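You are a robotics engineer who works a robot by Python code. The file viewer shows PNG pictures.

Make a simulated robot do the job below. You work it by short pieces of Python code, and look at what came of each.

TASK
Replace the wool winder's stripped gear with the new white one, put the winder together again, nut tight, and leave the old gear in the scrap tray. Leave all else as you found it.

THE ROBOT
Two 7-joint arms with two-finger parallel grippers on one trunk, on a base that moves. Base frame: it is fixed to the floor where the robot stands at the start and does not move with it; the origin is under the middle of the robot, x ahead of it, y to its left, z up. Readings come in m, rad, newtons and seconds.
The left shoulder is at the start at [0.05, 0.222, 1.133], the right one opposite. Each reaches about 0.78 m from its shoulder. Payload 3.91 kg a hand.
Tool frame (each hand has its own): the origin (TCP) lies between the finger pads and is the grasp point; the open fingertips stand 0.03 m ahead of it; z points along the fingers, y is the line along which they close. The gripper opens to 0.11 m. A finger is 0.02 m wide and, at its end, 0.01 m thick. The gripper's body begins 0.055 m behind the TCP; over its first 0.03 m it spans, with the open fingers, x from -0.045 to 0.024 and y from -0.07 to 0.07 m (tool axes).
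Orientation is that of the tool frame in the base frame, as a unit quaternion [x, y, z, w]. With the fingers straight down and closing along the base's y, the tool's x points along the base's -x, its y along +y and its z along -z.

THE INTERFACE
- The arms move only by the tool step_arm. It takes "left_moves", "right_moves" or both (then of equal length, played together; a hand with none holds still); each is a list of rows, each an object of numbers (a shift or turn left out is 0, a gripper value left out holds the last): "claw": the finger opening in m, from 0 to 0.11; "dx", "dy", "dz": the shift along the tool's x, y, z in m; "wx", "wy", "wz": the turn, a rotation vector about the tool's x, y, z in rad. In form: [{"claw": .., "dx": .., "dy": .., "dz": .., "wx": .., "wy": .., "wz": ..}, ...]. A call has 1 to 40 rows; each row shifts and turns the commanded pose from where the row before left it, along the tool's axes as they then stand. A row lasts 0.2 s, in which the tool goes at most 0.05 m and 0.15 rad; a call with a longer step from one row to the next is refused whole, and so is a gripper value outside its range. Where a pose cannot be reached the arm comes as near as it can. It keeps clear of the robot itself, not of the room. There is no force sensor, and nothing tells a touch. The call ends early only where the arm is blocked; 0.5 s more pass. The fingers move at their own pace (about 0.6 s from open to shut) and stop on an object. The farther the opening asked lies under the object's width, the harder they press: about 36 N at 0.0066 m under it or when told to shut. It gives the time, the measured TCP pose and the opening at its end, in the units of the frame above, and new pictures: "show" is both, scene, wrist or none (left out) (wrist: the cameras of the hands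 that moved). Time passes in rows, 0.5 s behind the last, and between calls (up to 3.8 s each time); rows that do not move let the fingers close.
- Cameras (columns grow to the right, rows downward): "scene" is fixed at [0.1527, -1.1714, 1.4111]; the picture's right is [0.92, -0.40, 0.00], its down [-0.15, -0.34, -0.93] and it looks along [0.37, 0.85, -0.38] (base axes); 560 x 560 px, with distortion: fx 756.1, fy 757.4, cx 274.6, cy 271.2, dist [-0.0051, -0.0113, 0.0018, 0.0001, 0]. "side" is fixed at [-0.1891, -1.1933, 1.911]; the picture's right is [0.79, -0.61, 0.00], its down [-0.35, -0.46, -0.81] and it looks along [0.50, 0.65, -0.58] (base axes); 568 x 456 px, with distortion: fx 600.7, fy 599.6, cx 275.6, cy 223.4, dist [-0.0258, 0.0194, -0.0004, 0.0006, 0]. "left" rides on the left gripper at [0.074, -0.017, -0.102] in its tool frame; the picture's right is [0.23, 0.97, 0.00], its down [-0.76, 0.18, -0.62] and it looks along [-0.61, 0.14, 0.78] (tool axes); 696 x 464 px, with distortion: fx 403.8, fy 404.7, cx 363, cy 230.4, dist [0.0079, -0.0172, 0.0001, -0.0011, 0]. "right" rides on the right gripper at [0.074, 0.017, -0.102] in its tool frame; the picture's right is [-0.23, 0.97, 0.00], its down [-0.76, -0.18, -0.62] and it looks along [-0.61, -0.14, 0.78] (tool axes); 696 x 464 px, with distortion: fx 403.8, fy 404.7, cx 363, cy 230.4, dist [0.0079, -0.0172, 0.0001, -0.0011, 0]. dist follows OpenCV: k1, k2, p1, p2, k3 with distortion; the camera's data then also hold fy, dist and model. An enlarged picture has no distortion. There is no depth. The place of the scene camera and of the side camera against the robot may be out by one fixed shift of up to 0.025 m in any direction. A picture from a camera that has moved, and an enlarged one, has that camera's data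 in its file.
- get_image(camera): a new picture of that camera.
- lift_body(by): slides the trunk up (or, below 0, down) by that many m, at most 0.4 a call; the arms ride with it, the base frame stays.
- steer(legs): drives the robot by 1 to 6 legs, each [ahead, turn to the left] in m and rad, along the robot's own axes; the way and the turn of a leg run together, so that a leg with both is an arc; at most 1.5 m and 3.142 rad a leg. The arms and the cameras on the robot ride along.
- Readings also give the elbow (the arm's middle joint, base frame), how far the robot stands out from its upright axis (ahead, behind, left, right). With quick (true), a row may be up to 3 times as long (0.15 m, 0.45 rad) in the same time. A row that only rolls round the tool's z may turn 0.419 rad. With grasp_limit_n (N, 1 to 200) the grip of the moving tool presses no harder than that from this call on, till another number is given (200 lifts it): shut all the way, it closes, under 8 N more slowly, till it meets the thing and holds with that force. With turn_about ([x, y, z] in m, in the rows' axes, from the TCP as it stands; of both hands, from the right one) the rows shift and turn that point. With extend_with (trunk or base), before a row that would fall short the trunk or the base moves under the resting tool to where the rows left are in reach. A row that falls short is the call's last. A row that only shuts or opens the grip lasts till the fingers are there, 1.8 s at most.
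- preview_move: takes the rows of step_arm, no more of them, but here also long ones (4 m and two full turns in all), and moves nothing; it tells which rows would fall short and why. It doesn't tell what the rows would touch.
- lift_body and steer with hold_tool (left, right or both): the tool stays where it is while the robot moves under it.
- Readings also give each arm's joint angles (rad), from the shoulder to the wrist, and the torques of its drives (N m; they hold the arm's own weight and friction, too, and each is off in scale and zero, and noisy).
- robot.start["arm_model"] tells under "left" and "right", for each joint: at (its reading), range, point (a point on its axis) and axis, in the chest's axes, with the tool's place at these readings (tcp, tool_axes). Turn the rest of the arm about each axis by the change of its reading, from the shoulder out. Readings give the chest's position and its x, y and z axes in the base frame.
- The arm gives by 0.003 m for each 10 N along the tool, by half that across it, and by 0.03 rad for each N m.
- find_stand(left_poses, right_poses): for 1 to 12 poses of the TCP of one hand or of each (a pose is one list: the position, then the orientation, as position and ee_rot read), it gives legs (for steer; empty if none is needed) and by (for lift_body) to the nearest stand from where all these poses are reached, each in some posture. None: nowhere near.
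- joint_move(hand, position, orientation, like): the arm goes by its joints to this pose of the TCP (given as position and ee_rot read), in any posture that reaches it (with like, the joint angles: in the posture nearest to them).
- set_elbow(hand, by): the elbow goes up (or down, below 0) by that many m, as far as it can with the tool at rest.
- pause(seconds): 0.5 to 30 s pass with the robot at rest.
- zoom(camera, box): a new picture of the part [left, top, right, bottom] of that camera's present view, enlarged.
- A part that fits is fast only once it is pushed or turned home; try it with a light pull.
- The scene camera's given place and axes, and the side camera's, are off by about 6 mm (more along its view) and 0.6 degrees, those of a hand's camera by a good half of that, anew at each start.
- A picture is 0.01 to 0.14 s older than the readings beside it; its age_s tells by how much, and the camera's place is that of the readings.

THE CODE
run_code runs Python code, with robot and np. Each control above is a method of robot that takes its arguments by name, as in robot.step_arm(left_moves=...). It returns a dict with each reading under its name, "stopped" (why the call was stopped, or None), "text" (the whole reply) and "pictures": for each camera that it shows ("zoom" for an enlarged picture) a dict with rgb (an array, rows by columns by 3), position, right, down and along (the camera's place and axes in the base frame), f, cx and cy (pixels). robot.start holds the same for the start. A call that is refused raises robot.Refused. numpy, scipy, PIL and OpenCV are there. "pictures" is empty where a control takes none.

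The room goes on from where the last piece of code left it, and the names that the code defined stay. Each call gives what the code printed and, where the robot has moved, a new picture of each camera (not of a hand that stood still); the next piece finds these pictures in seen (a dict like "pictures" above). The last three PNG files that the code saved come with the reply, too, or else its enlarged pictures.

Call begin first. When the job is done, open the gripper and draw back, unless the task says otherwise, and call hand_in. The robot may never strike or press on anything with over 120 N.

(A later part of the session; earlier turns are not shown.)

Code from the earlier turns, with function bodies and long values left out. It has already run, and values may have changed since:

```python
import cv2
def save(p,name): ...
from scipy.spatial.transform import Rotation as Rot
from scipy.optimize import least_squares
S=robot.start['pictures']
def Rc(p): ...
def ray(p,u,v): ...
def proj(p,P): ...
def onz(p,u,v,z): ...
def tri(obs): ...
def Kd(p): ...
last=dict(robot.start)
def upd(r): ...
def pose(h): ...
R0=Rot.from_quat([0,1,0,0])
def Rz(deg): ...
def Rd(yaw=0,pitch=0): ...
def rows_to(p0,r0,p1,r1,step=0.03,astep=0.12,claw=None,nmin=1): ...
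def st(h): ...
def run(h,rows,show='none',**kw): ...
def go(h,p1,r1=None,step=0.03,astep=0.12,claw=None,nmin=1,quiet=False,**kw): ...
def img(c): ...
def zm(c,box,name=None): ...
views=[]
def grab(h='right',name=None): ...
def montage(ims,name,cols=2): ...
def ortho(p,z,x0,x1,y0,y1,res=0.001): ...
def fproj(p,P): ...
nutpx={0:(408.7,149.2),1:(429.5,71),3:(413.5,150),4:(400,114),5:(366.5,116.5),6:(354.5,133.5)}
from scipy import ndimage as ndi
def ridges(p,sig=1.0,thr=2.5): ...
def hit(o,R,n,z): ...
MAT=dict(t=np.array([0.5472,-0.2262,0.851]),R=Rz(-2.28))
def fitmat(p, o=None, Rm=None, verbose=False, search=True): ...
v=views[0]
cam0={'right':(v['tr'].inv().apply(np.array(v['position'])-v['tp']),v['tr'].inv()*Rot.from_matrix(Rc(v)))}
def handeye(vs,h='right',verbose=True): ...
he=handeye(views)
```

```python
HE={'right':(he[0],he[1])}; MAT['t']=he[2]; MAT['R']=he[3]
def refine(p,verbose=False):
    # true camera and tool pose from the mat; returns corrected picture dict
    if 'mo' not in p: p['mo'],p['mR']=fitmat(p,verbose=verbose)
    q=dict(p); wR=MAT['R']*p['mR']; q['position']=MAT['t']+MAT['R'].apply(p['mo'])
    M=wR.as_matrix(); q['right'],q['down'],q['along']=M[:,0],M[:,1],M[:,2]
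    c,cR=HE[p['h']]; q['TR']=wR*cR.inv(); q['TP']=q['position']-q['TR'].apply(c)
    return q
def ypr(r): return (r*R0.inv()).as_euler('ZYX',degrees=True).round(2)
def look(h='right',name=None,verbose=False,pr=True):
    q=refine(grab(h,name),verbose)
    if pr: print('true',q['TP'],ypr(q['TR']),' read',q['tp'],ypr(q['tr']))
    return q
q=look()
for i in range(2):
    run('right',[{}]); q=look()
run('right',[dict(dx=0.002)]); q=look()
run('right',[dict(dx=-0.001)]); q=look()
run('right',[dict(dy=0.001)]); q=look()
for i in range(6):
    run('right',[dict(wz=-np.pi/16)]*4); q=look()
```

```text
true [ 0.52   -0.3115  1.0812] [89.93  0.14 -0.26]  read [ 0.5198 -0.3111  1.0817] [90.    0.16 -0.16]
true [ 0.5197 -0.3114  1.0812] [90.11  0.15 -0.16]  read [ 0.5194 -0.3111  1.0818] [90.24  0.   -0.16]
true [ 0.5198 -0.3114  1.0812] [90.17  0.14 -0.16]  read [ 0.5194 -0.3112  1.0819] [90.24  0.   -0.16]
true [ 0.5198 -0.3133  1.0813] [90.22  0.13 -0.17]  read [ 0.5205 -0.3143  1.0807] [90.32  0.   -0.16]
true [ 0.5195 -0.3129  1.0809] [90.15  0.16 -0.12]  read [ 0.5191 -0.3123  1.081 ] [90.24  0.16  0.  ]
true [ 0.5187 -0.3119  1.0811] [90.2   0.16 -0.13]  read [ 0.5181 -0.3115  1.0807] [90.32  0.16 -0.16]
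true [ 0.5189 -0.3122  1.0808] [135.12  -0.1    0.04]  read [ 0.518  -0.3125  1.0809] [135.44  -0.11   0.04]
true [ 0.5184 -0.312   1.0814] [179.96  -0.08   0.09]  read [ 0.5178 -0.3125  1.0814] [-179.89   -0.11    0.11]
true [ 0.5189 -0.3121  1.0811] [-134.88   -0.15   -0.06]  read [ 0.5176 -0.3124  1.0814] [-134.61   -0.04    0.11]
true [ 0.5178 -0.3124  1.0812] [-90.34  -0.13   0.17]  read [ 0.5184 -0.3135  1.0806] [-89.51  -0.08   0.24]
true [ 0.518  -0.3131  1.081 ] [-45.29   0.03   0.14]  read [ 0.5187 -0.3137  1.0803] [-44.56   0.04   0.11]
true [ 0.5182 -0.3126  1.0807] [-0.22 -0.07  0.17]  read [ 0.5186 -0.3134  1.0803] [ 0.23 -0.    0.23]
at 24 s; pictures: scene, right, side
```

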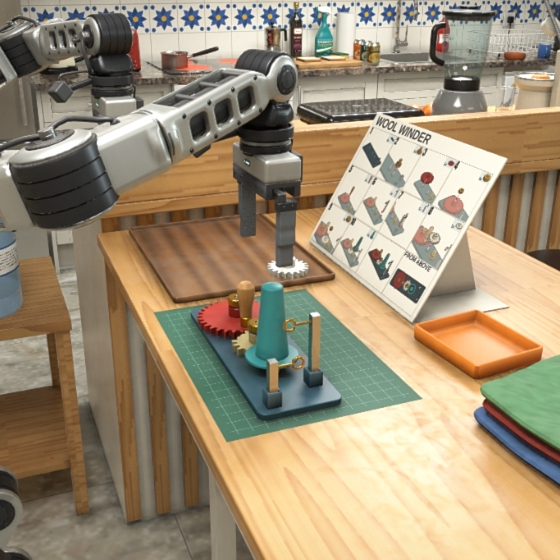

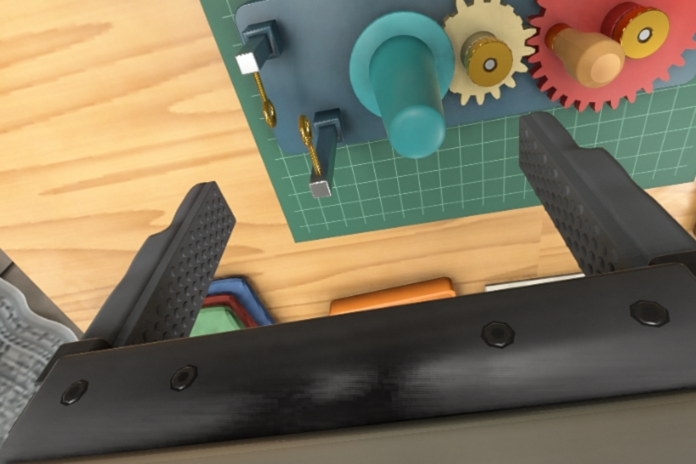

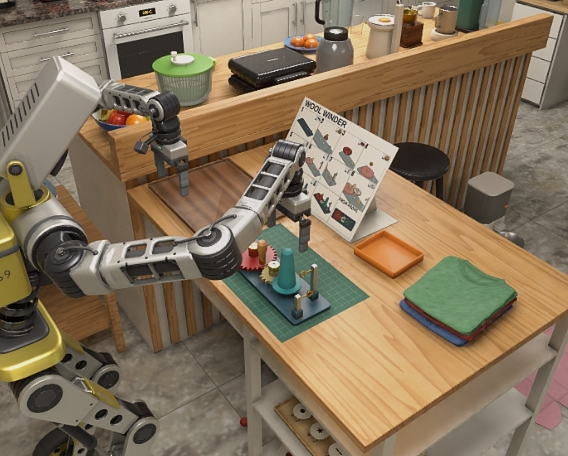

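```python
he=handeye(views,verbose=False); HE['right']=(he[0],he[1]); MAT['t']=he[2]; MAT['R']=he[3]; print(he[0],he[2],he[3].as_euler('ZYX',degrees=True))
go('right',[0.52,-0.50,1.08],Rd(0))
FV=[]
for g in (0.11,0.06,0.02,0.0):
    run('right',[dict(claw=g)]); run('right',[{}]); p=img('right'); FV.append((last['right_finger_gap'],p))
    if g==0.02: fz20=zm('right',[290,110,450,250],'b.png')
    if g==0.0: fz0=zm('right',[300,110,440,250],'c.png')
def tool2px(P,h='right',p=None):
    c,cR=HE[h]; M=cR.as_matrix(); p=dict(p if p is not None else views[0]); p.update(position=c,right=M[:,0],down=M[:,1],along=M[:,2])
    return fproj(p,np.array(P,float))
ims=[]
for g,p in FV:
    im=cv2.resize(p['rgb'][80:300,130:620],None,fx=1.4,fy=1.4,interpolation=cv2.INTER_CUBIC)
    for s in (-1,1):
        pts=tool2px([[x,s*(g/2+t),0.03] for x,t in ((-.01,0),(.01,0),(.01,.01),(-.01,.01))])
        for u,v in pts: cv2.circle(im,(int(round((u-130+.5)*1.4-.5)),int(round((v-80+.5)*1.4-.5))),2,(255,0,0),-1)
    ims.append(im); print(g)
montage(ims,'a.png')
```

```text
[ 0.0754  0.0176 -0.1019] [ 0.5481 -0.2258  0.8505] [-2.2272  0.      0.    ]
right t 25.7 p [ 0.5175 -0.429   1.0795] ypr [-0.34  0.34 -0.12] gap 0.11 q [ 1.87  0.9  -1.6   1.02 -1.52  1.85 -3.02] tau [12.53, -3.88, 3.8, -0.18, -0.08, -0.04, 0.0] stop None
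0.11
0.0598
0.0197
0.0
at 29 s; pictures: scene, right, side, b.png, c.png, a.png
```

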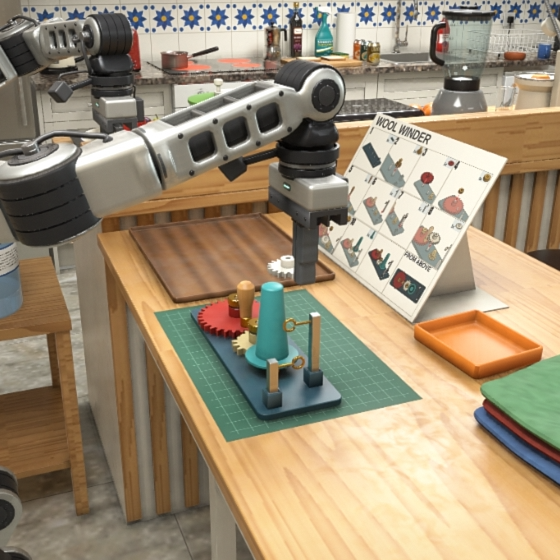

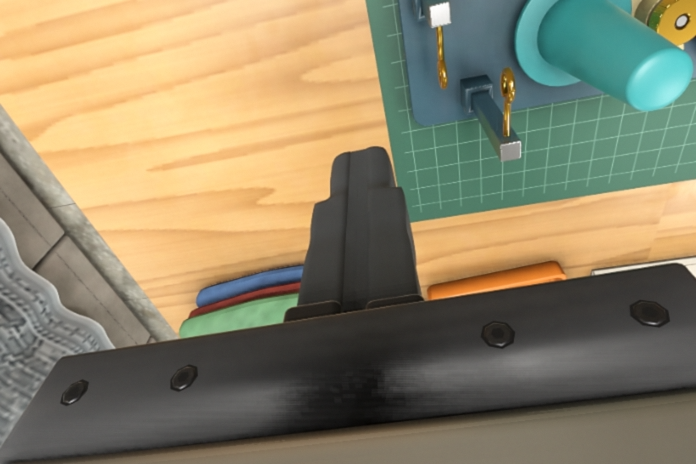

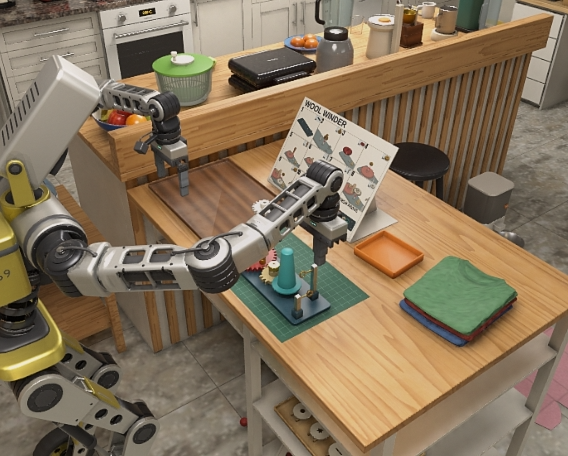

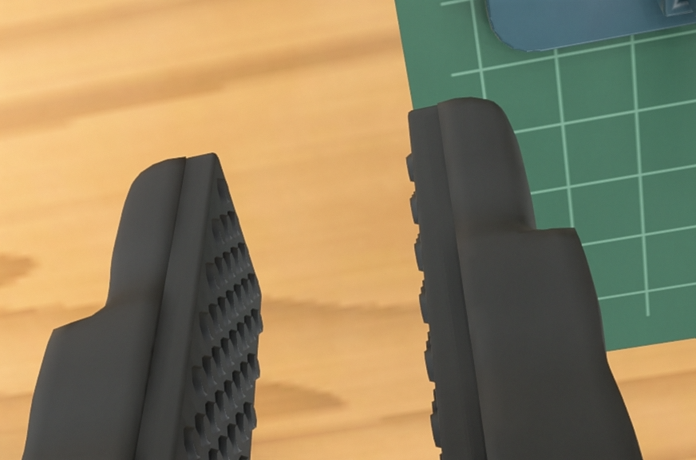

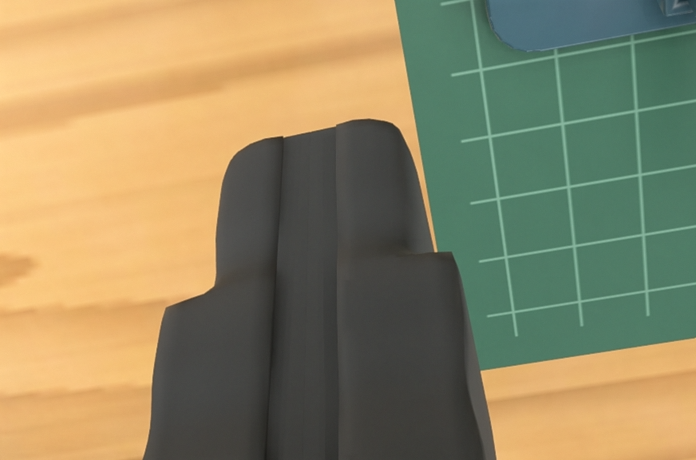

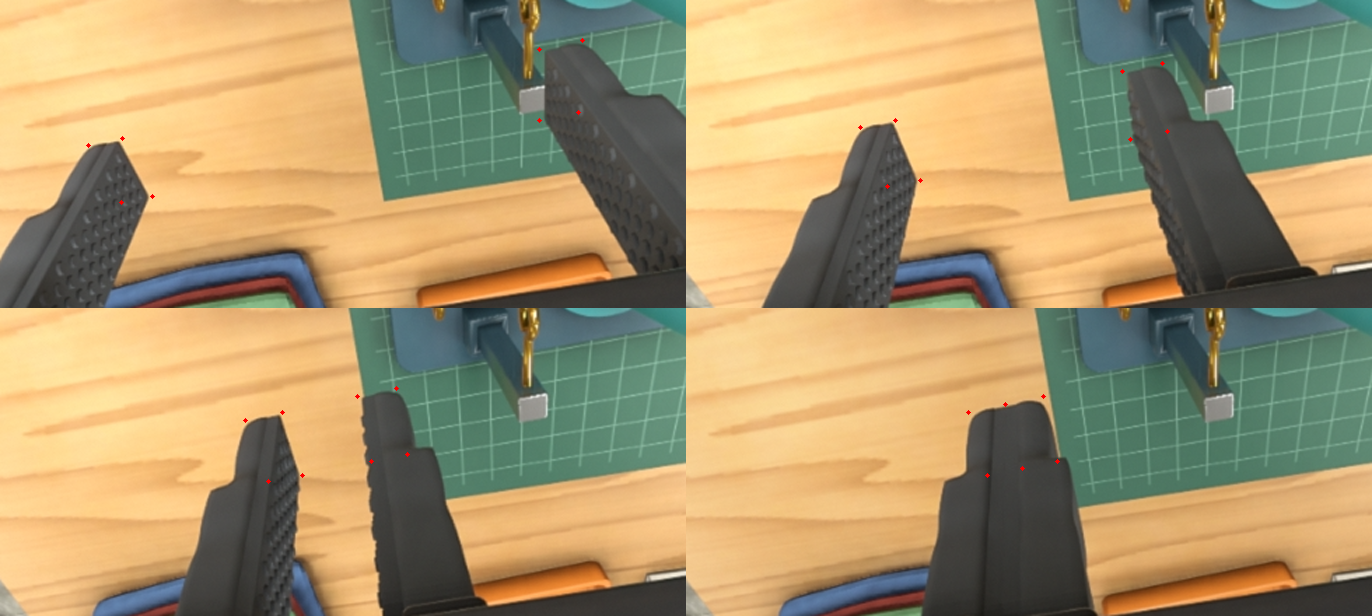

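```python
CMD={}
def setcmd(h,p,r): CMD[h]=(np.array(p,float),r)
def run(h,rows,show='none',**kw):
    for i in range(0,len(rows),40):
        r=upd(robot.step_arm(**{h+'_moves':rows[i:i+40]},show=show,**kw))
        extra=[l for l in r['text'].split('\n') if not any(l.startswith(k) for k in ('clock','left_','right_','trunk travel','robot x','stands out','chest ','right joints allow','left joints allow'))]
        r['extra']=extra
        if extra: print('NOTE',extra)
        if r['stopped']: print('STOPPED',r['stopped'])
        if r['stopped'] or extra: break
    return r
def go(h,p1=None,r1=None,step=0.03,astep=0.12,claw=None,nmin=1,quiet=False,**kw):
    p0,r0=CMD[h]
    if r1 is None: r1=r0
    if p1 is None: p1=p0
    r=run(h,rows_to(p0,r0,p1,r1,step,astep,claw,nmin),**kw)
    setcmd(h,p1,r1)
    if not quiet: st(h)
    if r['stopped'] or r['extra']:
        setcmd(h,*pose(h)); raise RuntimeError('move ended early')
    return r
def zl(q,P,half=60,name=None,asp=1.5):
    u,v=fproj(q,np.array(P,float))[0]
    W,H=q['rgb'].shape[1],q['rgb'].shape[0]
    l=int(np.clip(u-half*asp,0,W-2*half*asp));t=int(np.clip(v-half,0,H-2*half))
    z=dict(zm(q['h'],[l,t,l+2*half*asp,t+2*half],name))
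    for k in('position','right','down','along','TP','TR','h'): z[k]=q[k]
    return z
setcmd('right',*pose('right'))
go('right',[0.50,-0.25,1.07],Rd(0),claw=0.11)
q=look(); setcmd('right',q['TP'],q['TR'])
go('right',[0.47,-0.225,1.03],Rd(0))
Q1=look(); Z1=zl(Q1,[0.541,-0.225,0.90],60,'a.png'); Z1c=zl(Q1,[0.539,-0.29,0.94],110,'b.png'); Z1r=zl(Q1,[0.543,-0.16,0.90],90,'c.png')
```

```text
right t 31.0 p [ 0.4992 -0.2499  1.0692] ypr [-0.34 -0.34  0.23] gap 0.1097 q [ 1.81  0.77 -1.52  1.44 -1.42  1.8  -2.44] tau [11.86, -1.53, 5.1, -1.16, 0.13, -0.12, -0.08] stop None
true [ 0.5004 -0.2501  1.0691] [-0.22 -0.29  0.12]  read [ 0.4992 -0.2499  1.0692] [-0.34 -0.34  0.23]
right t 31.9 p [ 0.4685 -0.2257  1.0295] ypr [-0.11 -0.11  0.  ] gap 0.1097 q [ 1.77  0.81 -1.56  1.65 -1.43  1.71 -2.3 ] tau [11.3, -1.36, 5.34, -0.94, -0.03, -0.1, -0.01] stop None
true [ 0.4695 -0.2251  1.0302] [ 0.21  0.07 -0.11]  read [ 0.4685 -0.2257  1.0295] [-0.11 -0.11  0.  ]
at 32 s; pictures: scene, right, side, a.png, b.png, c.png
```

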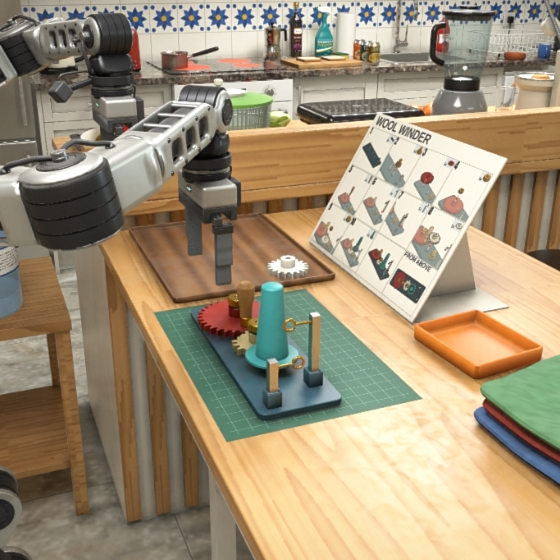

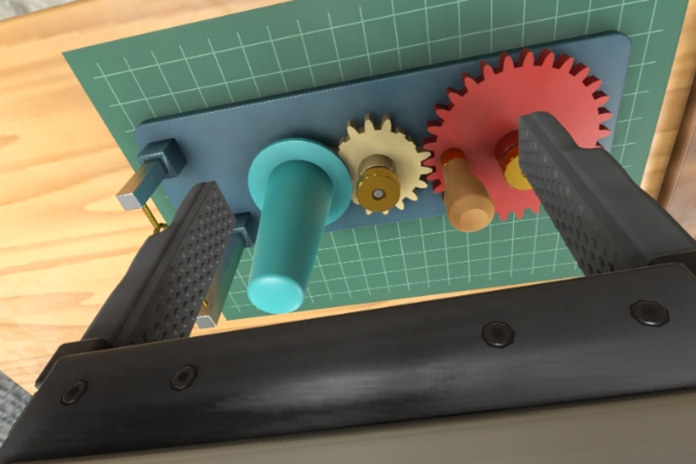

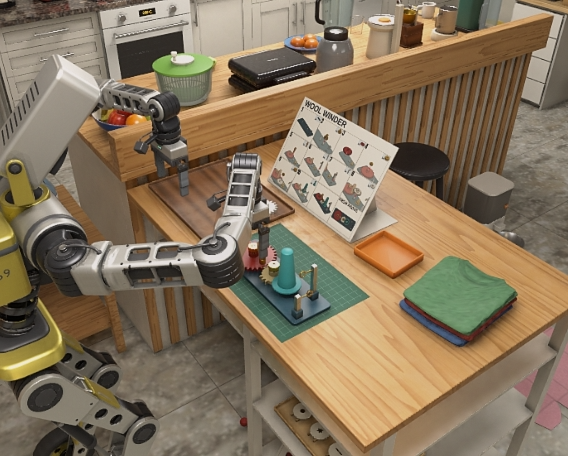

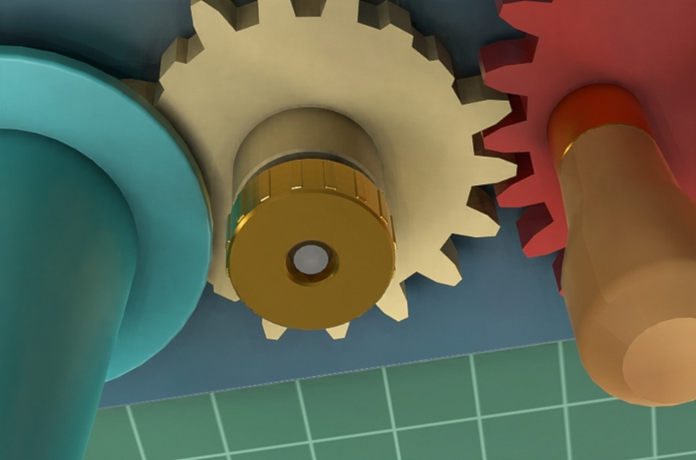

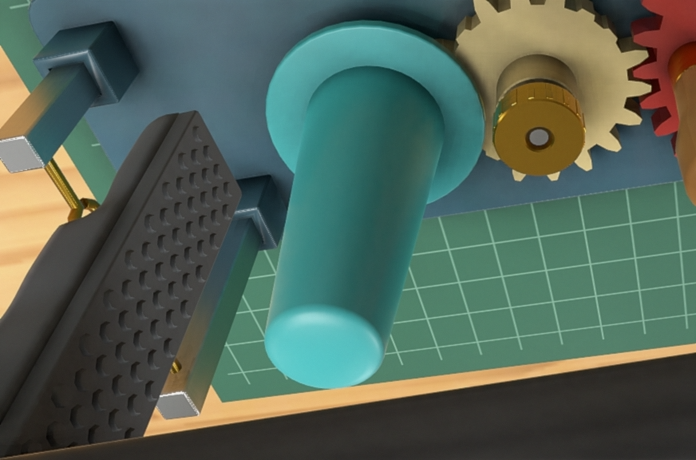

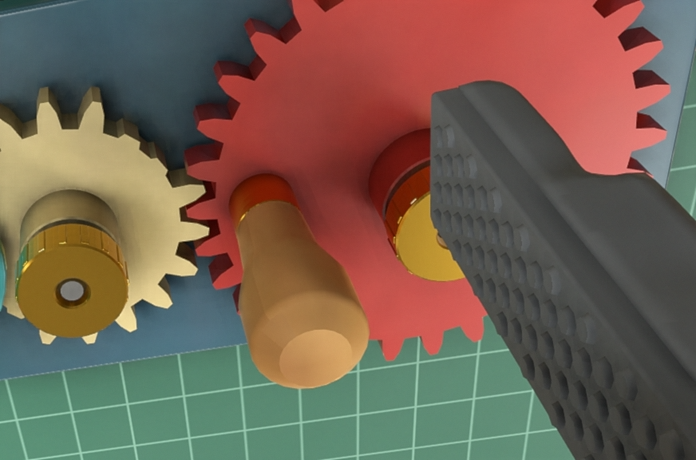

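```python
go('right',[0.50,-0.225,1.07],Rd(0),quiet=True)
run('right',[dict(wz=np.pi/8)]*8); setcmd('right',[0.50,-0.225,1.07],Rd(-180))
go('right',[0.61,-0.225,1.07],quiet=True)
go('right',[0.61,-0.225,1.04])
Q2=look(); Z2=zl(Q2,[0.541,-0.232,0.90],60,'a.png'); Z2c=zl(Q2,[0.539,-0.29,0.94],110,'b.png'); Z2r=zl(Q2,[0.543,-0.16,0.90],90,'c.png')
```

```text
right t 36.6 p [ 0.6103 -0.2248  1.0393] ypr [-179.77   -0.11   -0.11] gap 0.1097 q [ 1.79  0.32 -1.72  0.65 -1.38  1.69  0.32] tau [15.63, -0.76, 2.79, -1.17, 0.01, -0.09, -0.04] stop None
true [ 0.609  -0.2249  1.0387] [-179.72   -0.08   -0.07]  read [ 0.6103 -0.2248  1.0393] [-179.77   -0.11   -0.11]
at 37 s; pictures: scene, right, side, a.png, b.png, c.png
```

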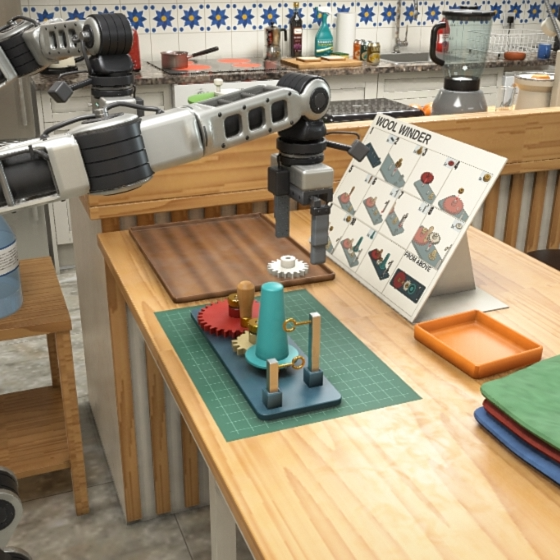

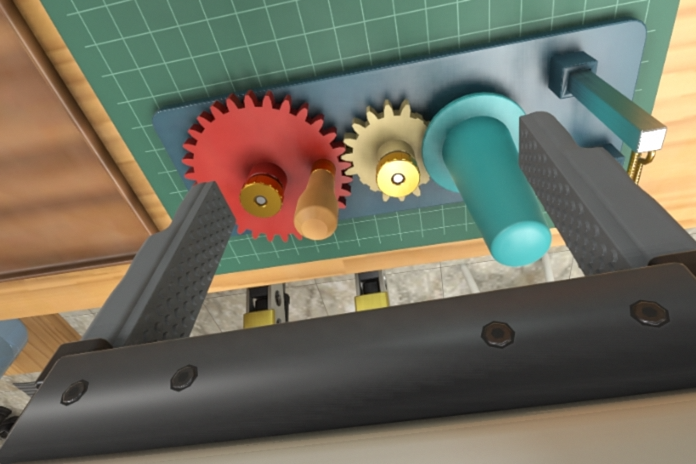

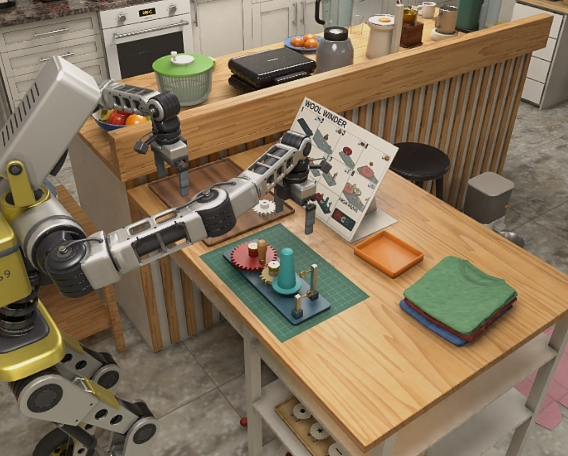

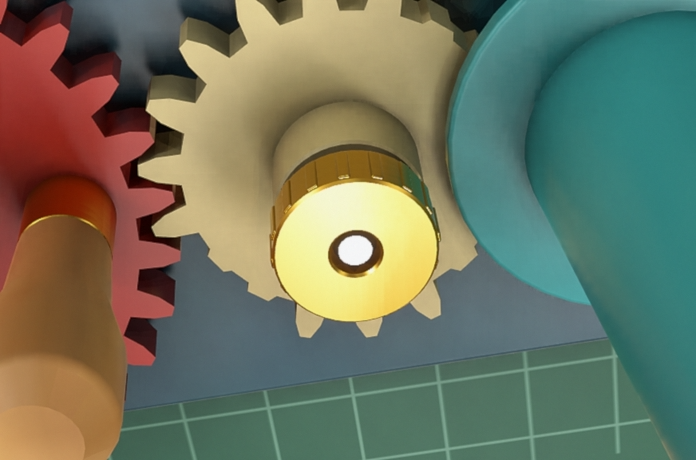

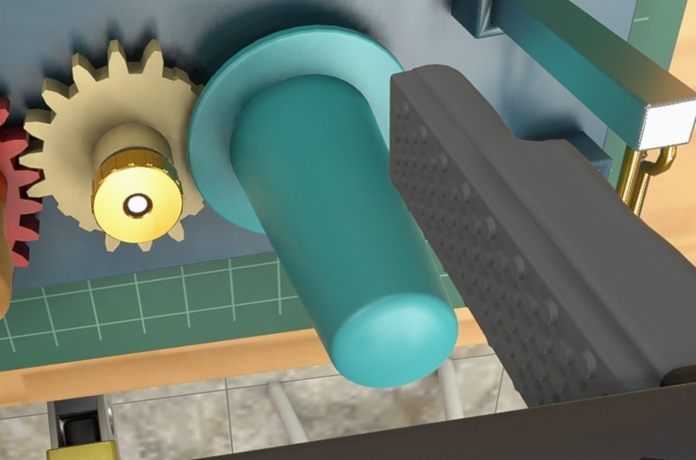

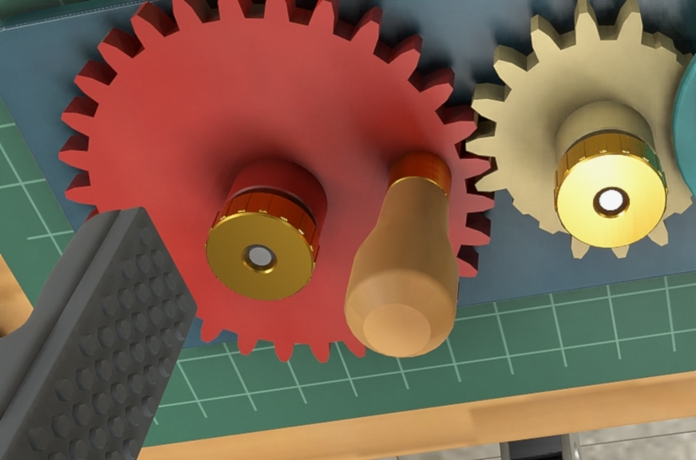

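```python
def circfit(obs,z0=0.9,fixz=None):
    # obs: list of (pic,[(u,v)..]); horizontal circle
    def f(x):
        out=[]
        for p,pts in obs:
            for u,v in pts: out.append(np.linalg.norm(onz(p,u,v,x[2] if fixz is None else fixz)[:2]-x[:2])-x[3])
        return np.array(out)*1000
    P=np.array([onz(p,u,v,z0) for p,pts in obs for u,v in pts]); c=P.mean(0)
    s=least_squares(f,[c[0],c[1],z0,np.linalg.norm(P-c,axis=1).mean()])
    return s.x,np.abs(s.fun).max().round(2)
print('axle top',tri([(Z1,311.5,259.5),(Z2,355,249.5)]))
print('nut top',circfit([(Z1,[(230,255),(394,258),(312,330),(312,193),(255,311),(371,310)]),(Z2,[(275,255),(438,246),(357,321),(356,181),(300,303),(415,297)])],0.91))
print('tooth tips',tri([(Z1,514,109),(Z2,154,228)]),tri([(Z1,517,171),(Z2,139,171)]),tri([(Z1,499,229),(Z2,148,103)]))
print('handle top',tri([(Z1r,316,355),(Z2r,397,329)]))
print('flange',circfit([(Z1c,[(266,105),(360,22),(482,120),(290,170),(440,198),(300,45),(440,45)]),(Z2c,[(190,145),(310,27),(250,229),(230,60),(380,46)])],0.89))
print('cone base',circfit([(Z1c,[(308,105),(340,72),(380,66),(420,80),(443,120)]),(Z2c,[(231,145),(250,100),(300,75),(345,80),(368,103)])],0.89))
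print('cone top',circfit([(Z1c,[(265,345),(325,388),(383,350),(325,304)]),(Z2c,[(331,345),(390,387),(458,330),(395,291)])],0.99))
RV=[refine(v) for v in views[:8]]
print('red axle',tri([(Z2r,260,255.5),(RV[3],394.5,8),(RV[4],278,29.5),(RV[6],294,221)]))
print('post tall',tri([(Z1c,180,403),(Z2c,668,124)]), 'short', tri([(Z1c,18,152),(RV[3],0,0)][:1]+[(RV[5],591,139)]))
print('plate corner',tri([(Q1,137,124),(RV[1],259,172)]))
```

```text
axle top (array([ 0.5409, -0.2322,  0.9067]), array([0.0003, 0.0003]))
nut top (array([ 0.541 , -0.2323,  0.908 ,  0.0142]), np.float64(0.49))
tooth tips (array([ 0.5362, -0.1931,  0.877 ]), array([0.0007, 0.0007])) (array([ 0.5491, -0.1939,  0.8774]), array([0.0004, 0.0004])) (array([ 0.5618, -0.1988,  0.8763]), array([0.0005, 0.0005]))
handle top (array([ 0.5426, -0.1783,  0.9483]), array([0.0003, 0.0003]))
flange (array([ 0.5388, -0.2891,  0.8822,  0.0379]), np.float64(1.13))
cone base (array([ 0.5387, -0.289 ,  0.8833,  0.0236]), np.float64(0.93))
cone top (array([ 0.5387, -0.289 ,  0.9867,  0.0152]), np.float64(0.57))
red axle (array([ 0.5445, -0.136 ,  0.9066]), array([0.0002, 0.0003, 0.0004, 0.0005]))
post tall (array([ 0.5724, -0.3529,  0.9669]), array([0.001, 0.001])) short (array([ 0.4991, -0.3812,  0.926 ]), array([0.0003, 0.0003]))
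plate corner (array([ 0.4799, -0.4045,  0.8435]), array([0.0003, 0.0003]))
at 37 s; pictures: none, as the robot has not moved
```

```python
zm('scene',[405,280,555,400],'a.png'); zm('scene',[120,190,350,320],'b.png'); zm('side',[200,300,420,456],'c.png')
print(robot.find_stand(right_poses=[[0.85,-0.345,0.92,0,1,0,0]]))
print(robot.find_stand(right_poses=[[0.714,0.042,0.91,0,1,0,0]]))
```

```text
{'stopped': None, 'text': 'legs: [[0.0, -0.983], [0.2704, 0.0], [0.0, 2.03]]\nby: 0.0', 'legs': [[0.0, -0.983], [0.2704, 0.0], [0.0, 2.03]], 'by': 0.0, 'pictures': {}}
{'stopped': None, 'text': 'legs: [[0.0, 0.588], [0.2704, 0.0], [0.0, -0.588]]\nby: 0.0', 'legs': [[0.0, 0.588], [0.2704, 0.0], [0.0, -0.588]], 'by': 0.0, 'pictures': {}}
at 37 s; pictures: scene, side, a.png, b.png, c.png
```

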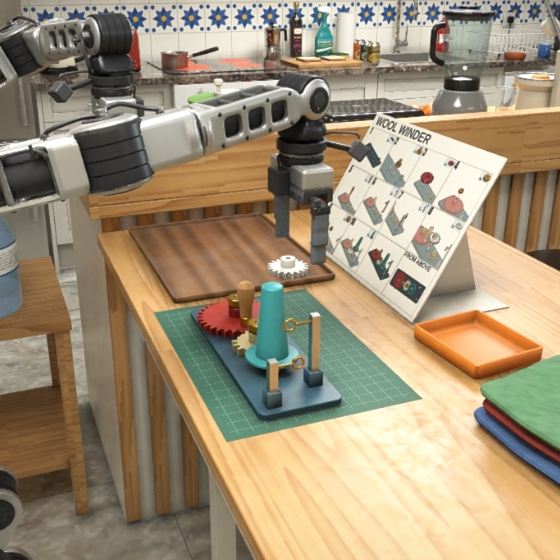

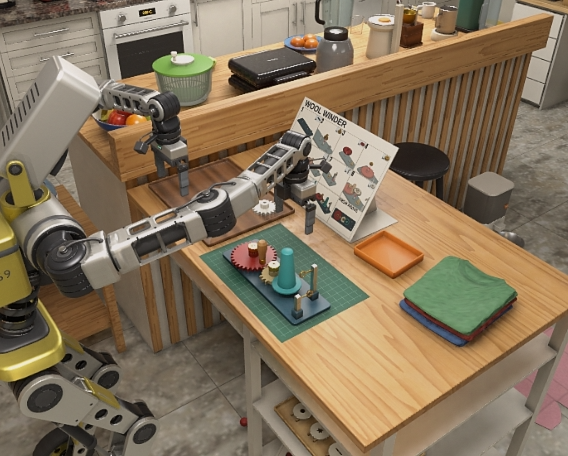

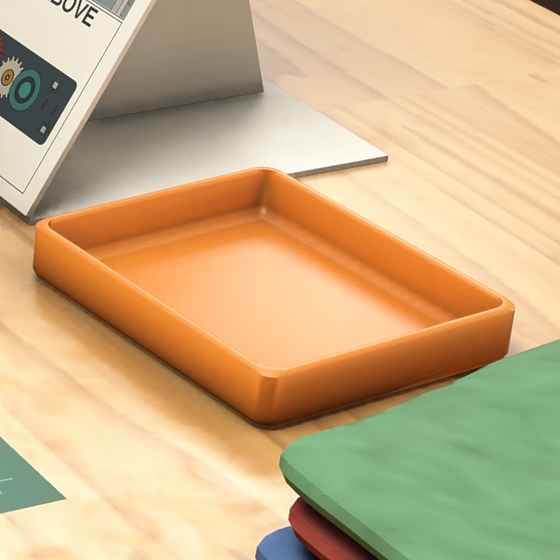

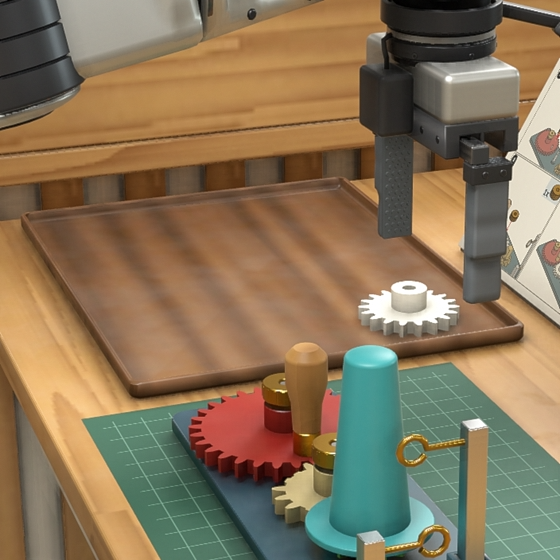

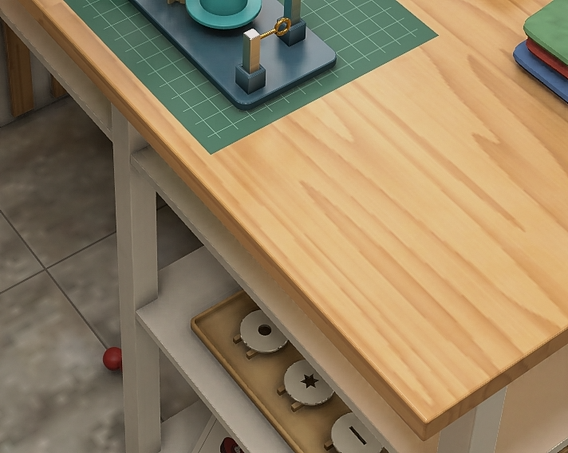

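```python
go('right',[0.61,-0.225,1.08],quiet=True)
go('right',[0.40,-0.225,1.08],Rd(-180))
F1=grab(name='a.png')
go('right',[0.30,-0.225,1.08],Rd(-90))
F2=grab(name='b.png')
for z in (0.0,):
    print('bone',tri([(S['right'],510,48),(S['side'],243,422)]),onz(S['right'],500,35,0.015),onz(S['right'],520,65,0.015),onz(S['left'],325,12,0.015))
```

```text
right t 39.3 p [ 0.3993 -0.2245  1.0799] ypr [-179.77    0.     -0.11] gap 0.1097 q [ 2.05  0.93 -1.7   1.89 -1.22  1.72  0.97] tau [9.74, -3.4, 4.76, -2.39, 0.06, 0.04, -0.09] stop None
right t 42.6 p [ 0.2993 -0.2239  1.0799] ypr [-89.92  -0.08  -0.24] gap 0.1097 q [ 1.97  1.11 -1.46  2.27 -1.12  1.81 -0.35] tau [6.82, -3.11, 3.54, -2.28, -0.08, -0.09, 0.0] stop None
bone (array([ 0.5921, -0.0057, -0.0095]), array([0.0227, 0.0227])) [ 0.5688 -0.0404  0.015 ] [0.6586 0.0113 0.015 ] [ 0.5614 -0.045   0.015 ]
at 43 s; pictures: scene, right, side, a.png, b.png
```

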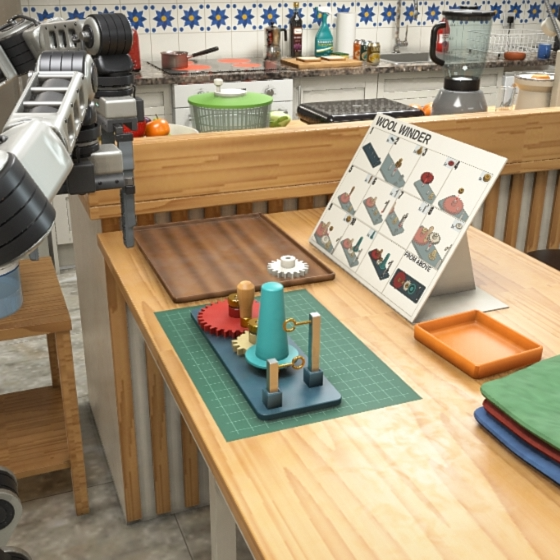

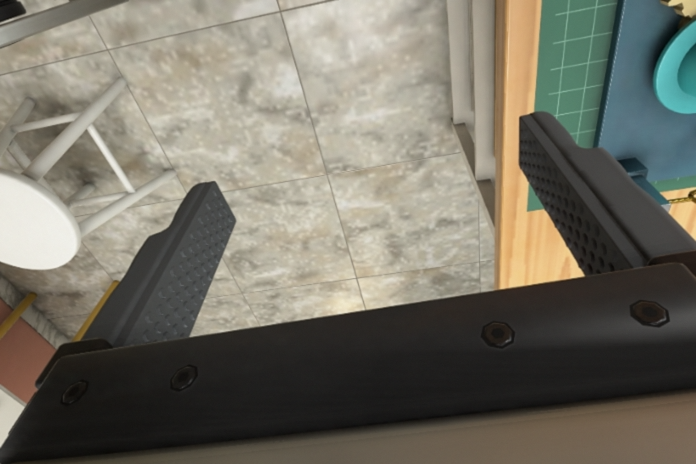

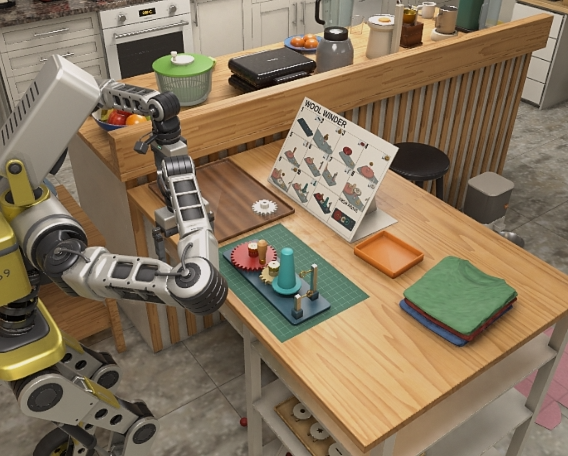

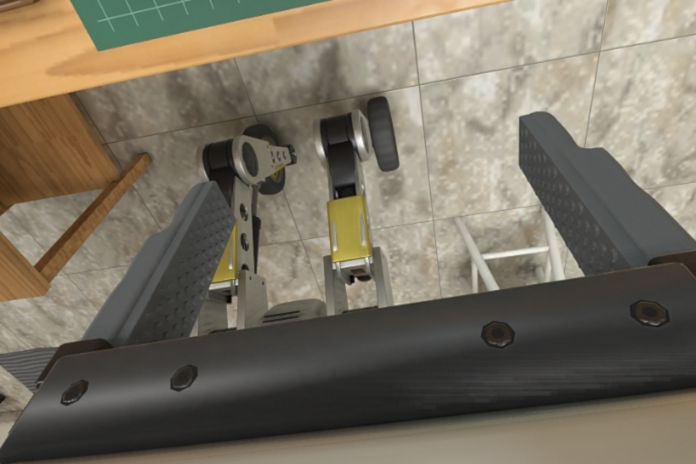

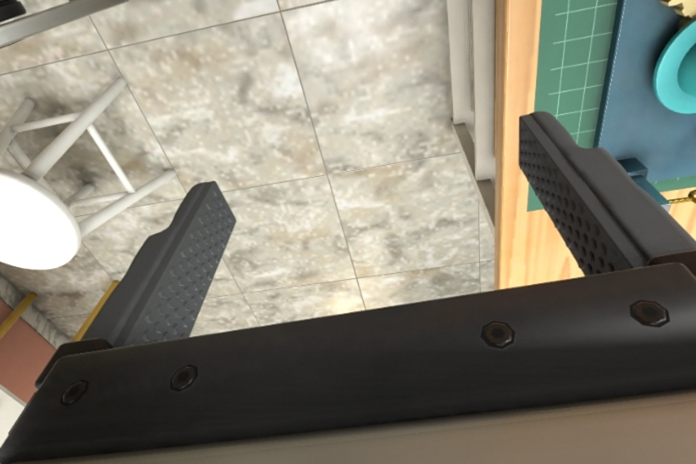

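```python
print('knee hub R',tri([(F1,364,135),(S['side'],140,430)]))
print('knee front', tri([(F1,340,116),(S['side'],152,420)]))
RV7=refine(views[7])
print('table edge',onz(RV7,519,60,0.85),onz(RV7,513,280,0.85),onz(F2,500,200,0.85))
print('table leg',tri([(S['side'],250,338),(S['scene'],215,478)]),onz(S['right'],443,12,0.0),onz(F2,455,123,0.0))
print('ledge',tri([(S['scene'],88,141),(S['side'],113,145)]))
print('tray corners',[onz(S['scene'],u,v,0.865) for u,v in ((130,227),(262,214),(335,277),(177,298))])
print('card',tri([(S['scene'],378,113),(S['side'],311,96)]),tri([(S['scene'],508,159),(S['side'],398,147)]),tri([(S['scene'],414,322),(S['side'],349,242)]),tri([(S['scene'],309,243),(S['side'],267,180)]))
zm('side',[0,220,240,456],'a.png')
```

```text
knee hub R (array([ 0.1397, -0.1594,  0.4724]), array([0.0095, 0.0095]))
knee front (array([ 0.1835, -0.1271,  0.4508]), array([0.0019, 0.0019]))
table edge [ 0.4055 -0.2682  0.85  ] [ 0.4109 -0.0183  0.85  ] [ 0.3957 -0.4013  0.85  ]
table leg (array([ 0.4855, -0.185 ,  0.6315]), array([0.0104, 0.0104])) [ 0.4844 -0.1782  0.    ] [ 0.4712 -0.7198  0.    ]
ledge (array([0.4025, 0.3528, 1.0781]), array([0.0132, 0.0132]))
tray corners [array([0.5039, 0.4374, 0.865 ]), array([0.8129, 0.4058, 0.865 ]), array([ 0.7881, -0.0087,  0.865 ]), array([0.4864, 0.0179, 0.865 ])]
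card (array([0.9657, 0.1416, 1.1406]), array([0.0096, 0.0096])) (array([ 0.9728, -0.2336,  1.1238]), array([0., 0.])) (array([ 0.8204, -0.2268,  0.8614]), array([0.0002, 0.0002])) (array([0.8331, 0.1889, 0.8629]), array([0.003, 0.003]))
at 43 s; pictures: a.png
```

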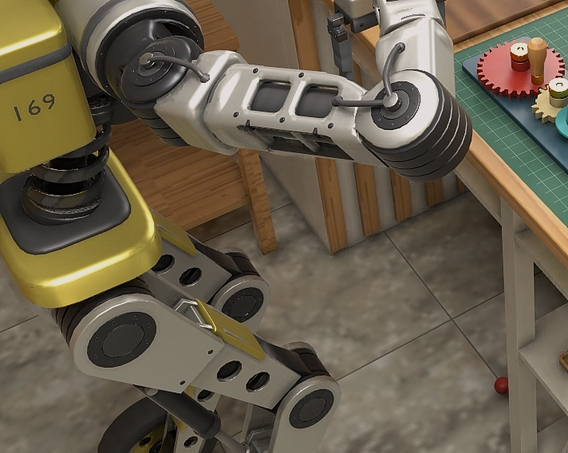

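```python
setcmd('left',*pose('left'))
go('left',[0.33,0.18,1.17],Rd(0))
go('right',[0.38,-0.26,1.09],Rd(-90))
r=upd(robot.steer(legs=[[0.10,0]])); print(r['text'])
setcmd('right',*pose('right')); setcmd('left',*pose('left'))
go('right',[0.539,-0.25,1.09],Rd(-90))
q=look(verbose=True)
```

```text
left t 44.5 p [0.3288 0.1806 1.1698] ypr [ 0.   -0.11 -0.11] gap 0.1099 q [ 2.21  0.83 -1.52  1.95 -0.96  1.88 -1.92] tau [9.04, -2.69, 4.13, -2.7, 0.19, 0.17, 0.02] stop None
right t 45.6 p [ 0.381  -0.2592  1.0892] ypr [-90.    -0.16  -0.32] gap 0.1097 q [ 1.94  1.05 -1.51  1.94 -1.25  1.86 -0.63] tau [9.14, -3.36, 4.53, -1.58, -0.07, -0.15, 0.0] stop None
clock: 47.0
left_position: [0.4299, 0.1799, 1.1695]
left_ee_rot: [-0.001, 1.0, 0.0, 0.0]
left_finger_gap: 0.1099
left_joint angles: [2.21, 0.834, -1.518, 1.946, -0.955, 1.878, -1.916]
left_joint torques: [8.9, -1.66, 4.01, -2.56, 0.11, 0.04, -0.01]
left_elbow: [0.32, 0.4292, 1.2637]
right_position: [0.4795, -0.2595, 1.089]
right_ee_rot: [0.707, 0.707, -0.002, 0.001]
right_finger_gap: 0.1097
right_joint angles: [1.941, 1.052, -1.513, 1.944, -1.251, 1.854, -0.627]
right_joint torques: [8.94, -2.69, 4.54, -2.01, 0.02, -0.06, -0.07]
right_elbow: [0.3006, -0.4715, 1.1901]
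trunk travel left (down, up): [-0.375, 0.108]
robot x, y, heading: [0.0979, 0.0008, 0.001]
stands out: [0.45, 0.293, 0.49, 0.534]
chest position: [0.0998, 0.0011, 1.1321]
chest axes: [[1.0, 0.0, -0.0003], [0.0, 1.0, 0.0], [0.0003, 0.0, 1.0]]
right t 48.1 p [ 0.5383 -0.2496  1.0906] ypr [-90.    -0.16  -0.16] gap 0.1097 q [ 1.9   0.89 -1.52  1.7  -1.32  1.84 -0.73] tau [10.27, -2.07, 4.8, -1.29, -0.07, -0.13, 0.0] stop None
1938 med px 0.068 [ 0.0014  0.0006  0.001  -0.0006  0.0041  0.    ]
true [ 0.5391 -0.2504  1.0901] [-89.97  -0.15  -0.22]  read [ 0.5383 -0.2496  1.0906] [-90.    -0.16  -0.16]
at 48 s; pictures: scene, right, left, side
```

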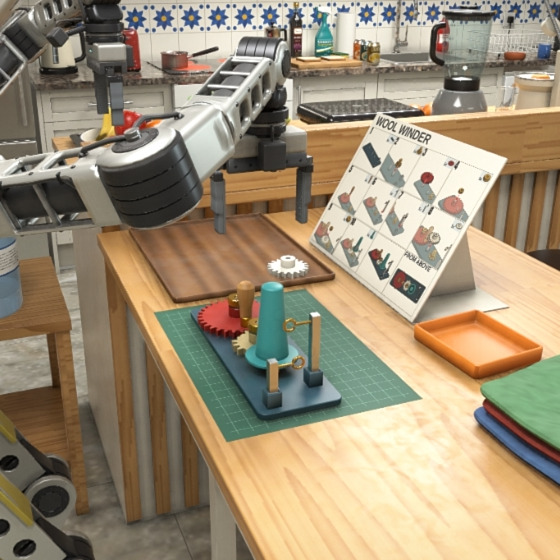

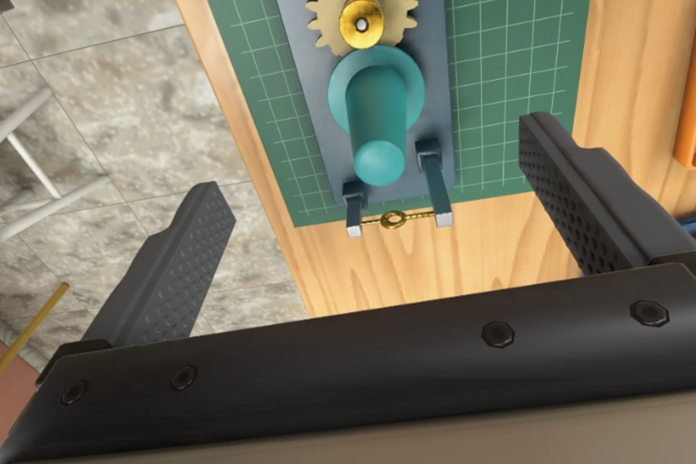

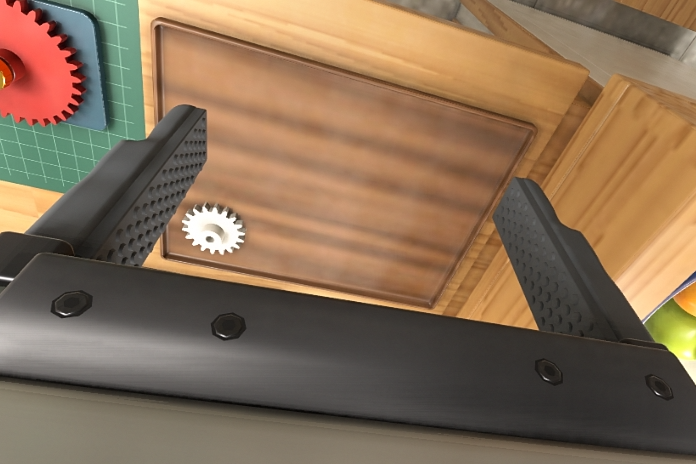

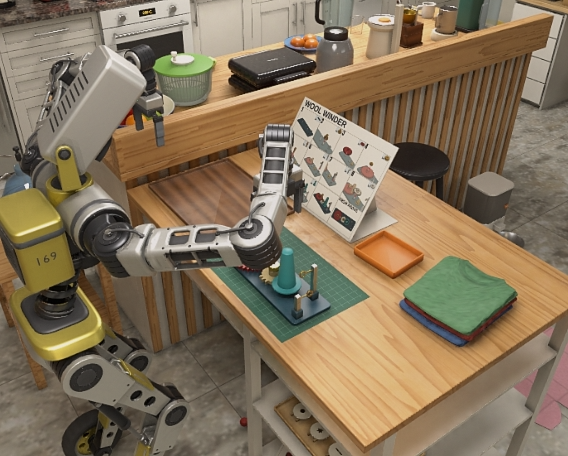

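```python
def servo(P,R,h='right',n=2,tol=0.0004,**kw):
    P=np.array(P,float)
    go(h,P,R,quiet=True,**kw)
    for i in range(n+1):
        q=look(h,pr=False); e=P-q['TP']; er=(R*q['TR'].inv())
        if i==n or (np.linalg.norm(e)<tol and er.magnitude()<0.004): break
        setcmd(h,q['TP'],q['TR']); go(h,P,R,quiet=True)
    print('servo',i,'true',q['TP'],ypr(q['TR']),'err mm',(-e*1000).round(2),'read',q['tp'],'gap',last[h+'_finger_gap'])
    return q
CONE=np.array([0.5387,-0.2890]); AX=np.array([0.5409,-0.2322]); RED=np.array([0.5445,-0.136]); ZM=MAT['t'][2]
setcmd('right',q['TP'],q['TR'])
q=servo([*CONE,1.04],Rd(-90),claw=0.065)
q=servo([*CONE,0.975],Rd(-90),step=0.015)
zm('scene',[200,230,350,400],'a.png')
```

```text
servo 2 true [ 0.5386 -0.2887  1.0401] [-90.03  -0.37   0.35] err mm [-0.09  0.26  0.13] read [ 0.5385 -0.2885  1.0398] gap 0.0646
servo 2 true [ 0.5389 -0.2894  0.9745] [-90.03  -0.12  -0.17] err mm [ 0.17 -0.44 -0.52] read [ 0.5388 -0.289   0.9751] gap 0.0646
at 53 s; pictures: scene, right, side, a.png
```

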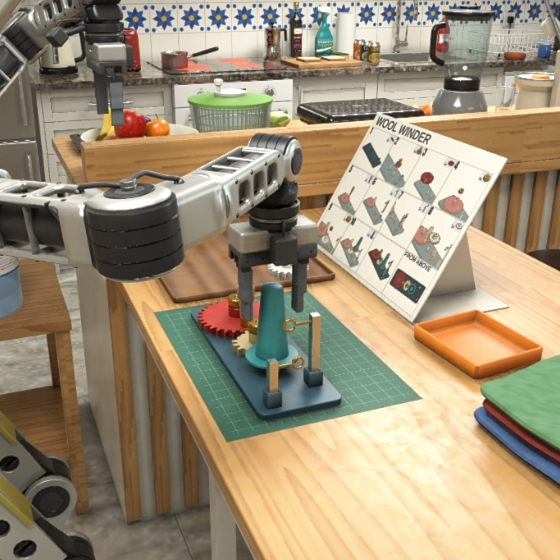

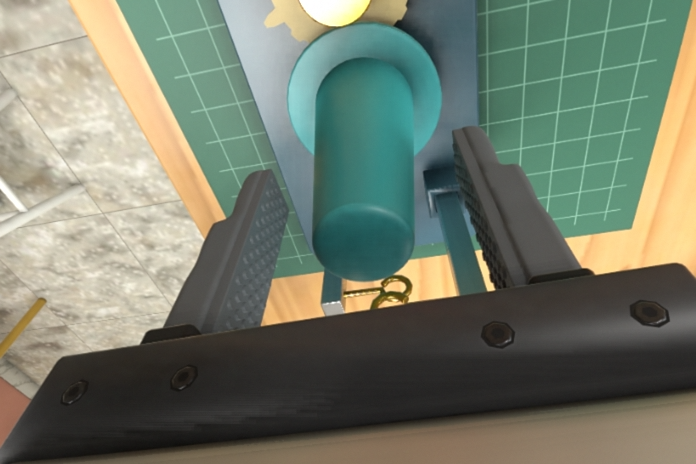

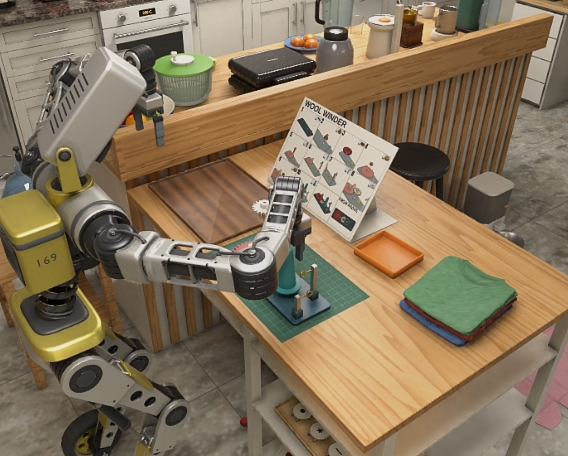

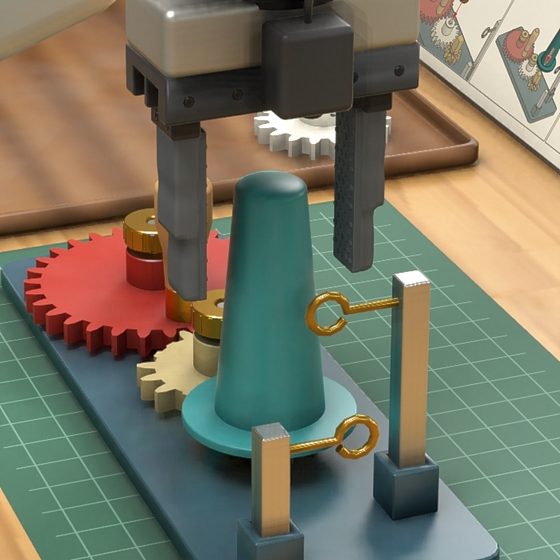

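```python
run('right',[dict(claw=0.045)]); 
run('right',[dict(claw=0.0)],grasp_limit_n=20); run('right',[{}]); st('right')
qg=look(); CONE_GRIP=qg
go('right',[*CONE,0.985],step=0.002)
q=look(); zm('scene',[200,230,350,400],'a.png')
```

```text
right t 54.6 p [ 0.5386 -0.289   0.9754] ypr [-90.     0.41  -0.08] gap 0.0359 q [ 1.73  1.05 -1.65  1.79 -1.48  1.6  -0.83] tau [9.97, -1.96, 5.14, -0.9, 0.02, -0.06, -0.05] stop None
true [ 0.539  -0.2894  0.9755] [-90.01   0.36   0.06]  read [ 0.5386 -0.289   0.9754] [-90.     0.41  -0.08]
right t 56.1 p [ 0.5393 -0.288   0.9865] ypr [-90.     0.41  -0.08] gap 0.0359 q [ 1.74  1.04 -1.64  1.79 -1.46  1.63 -0.82] tau [10.6, -2.46, 5.27, -1.11, 0.07, -0.03, -0.03] stop None
true [ 0.5387 -0.2886  0.986 ] [-90.     0.36   0.07]  read [ 0.5393 -0.288   0.9865] [-90.     0.41  -0.08]
at 56 s; pictures: scene, right, side, a.png
```

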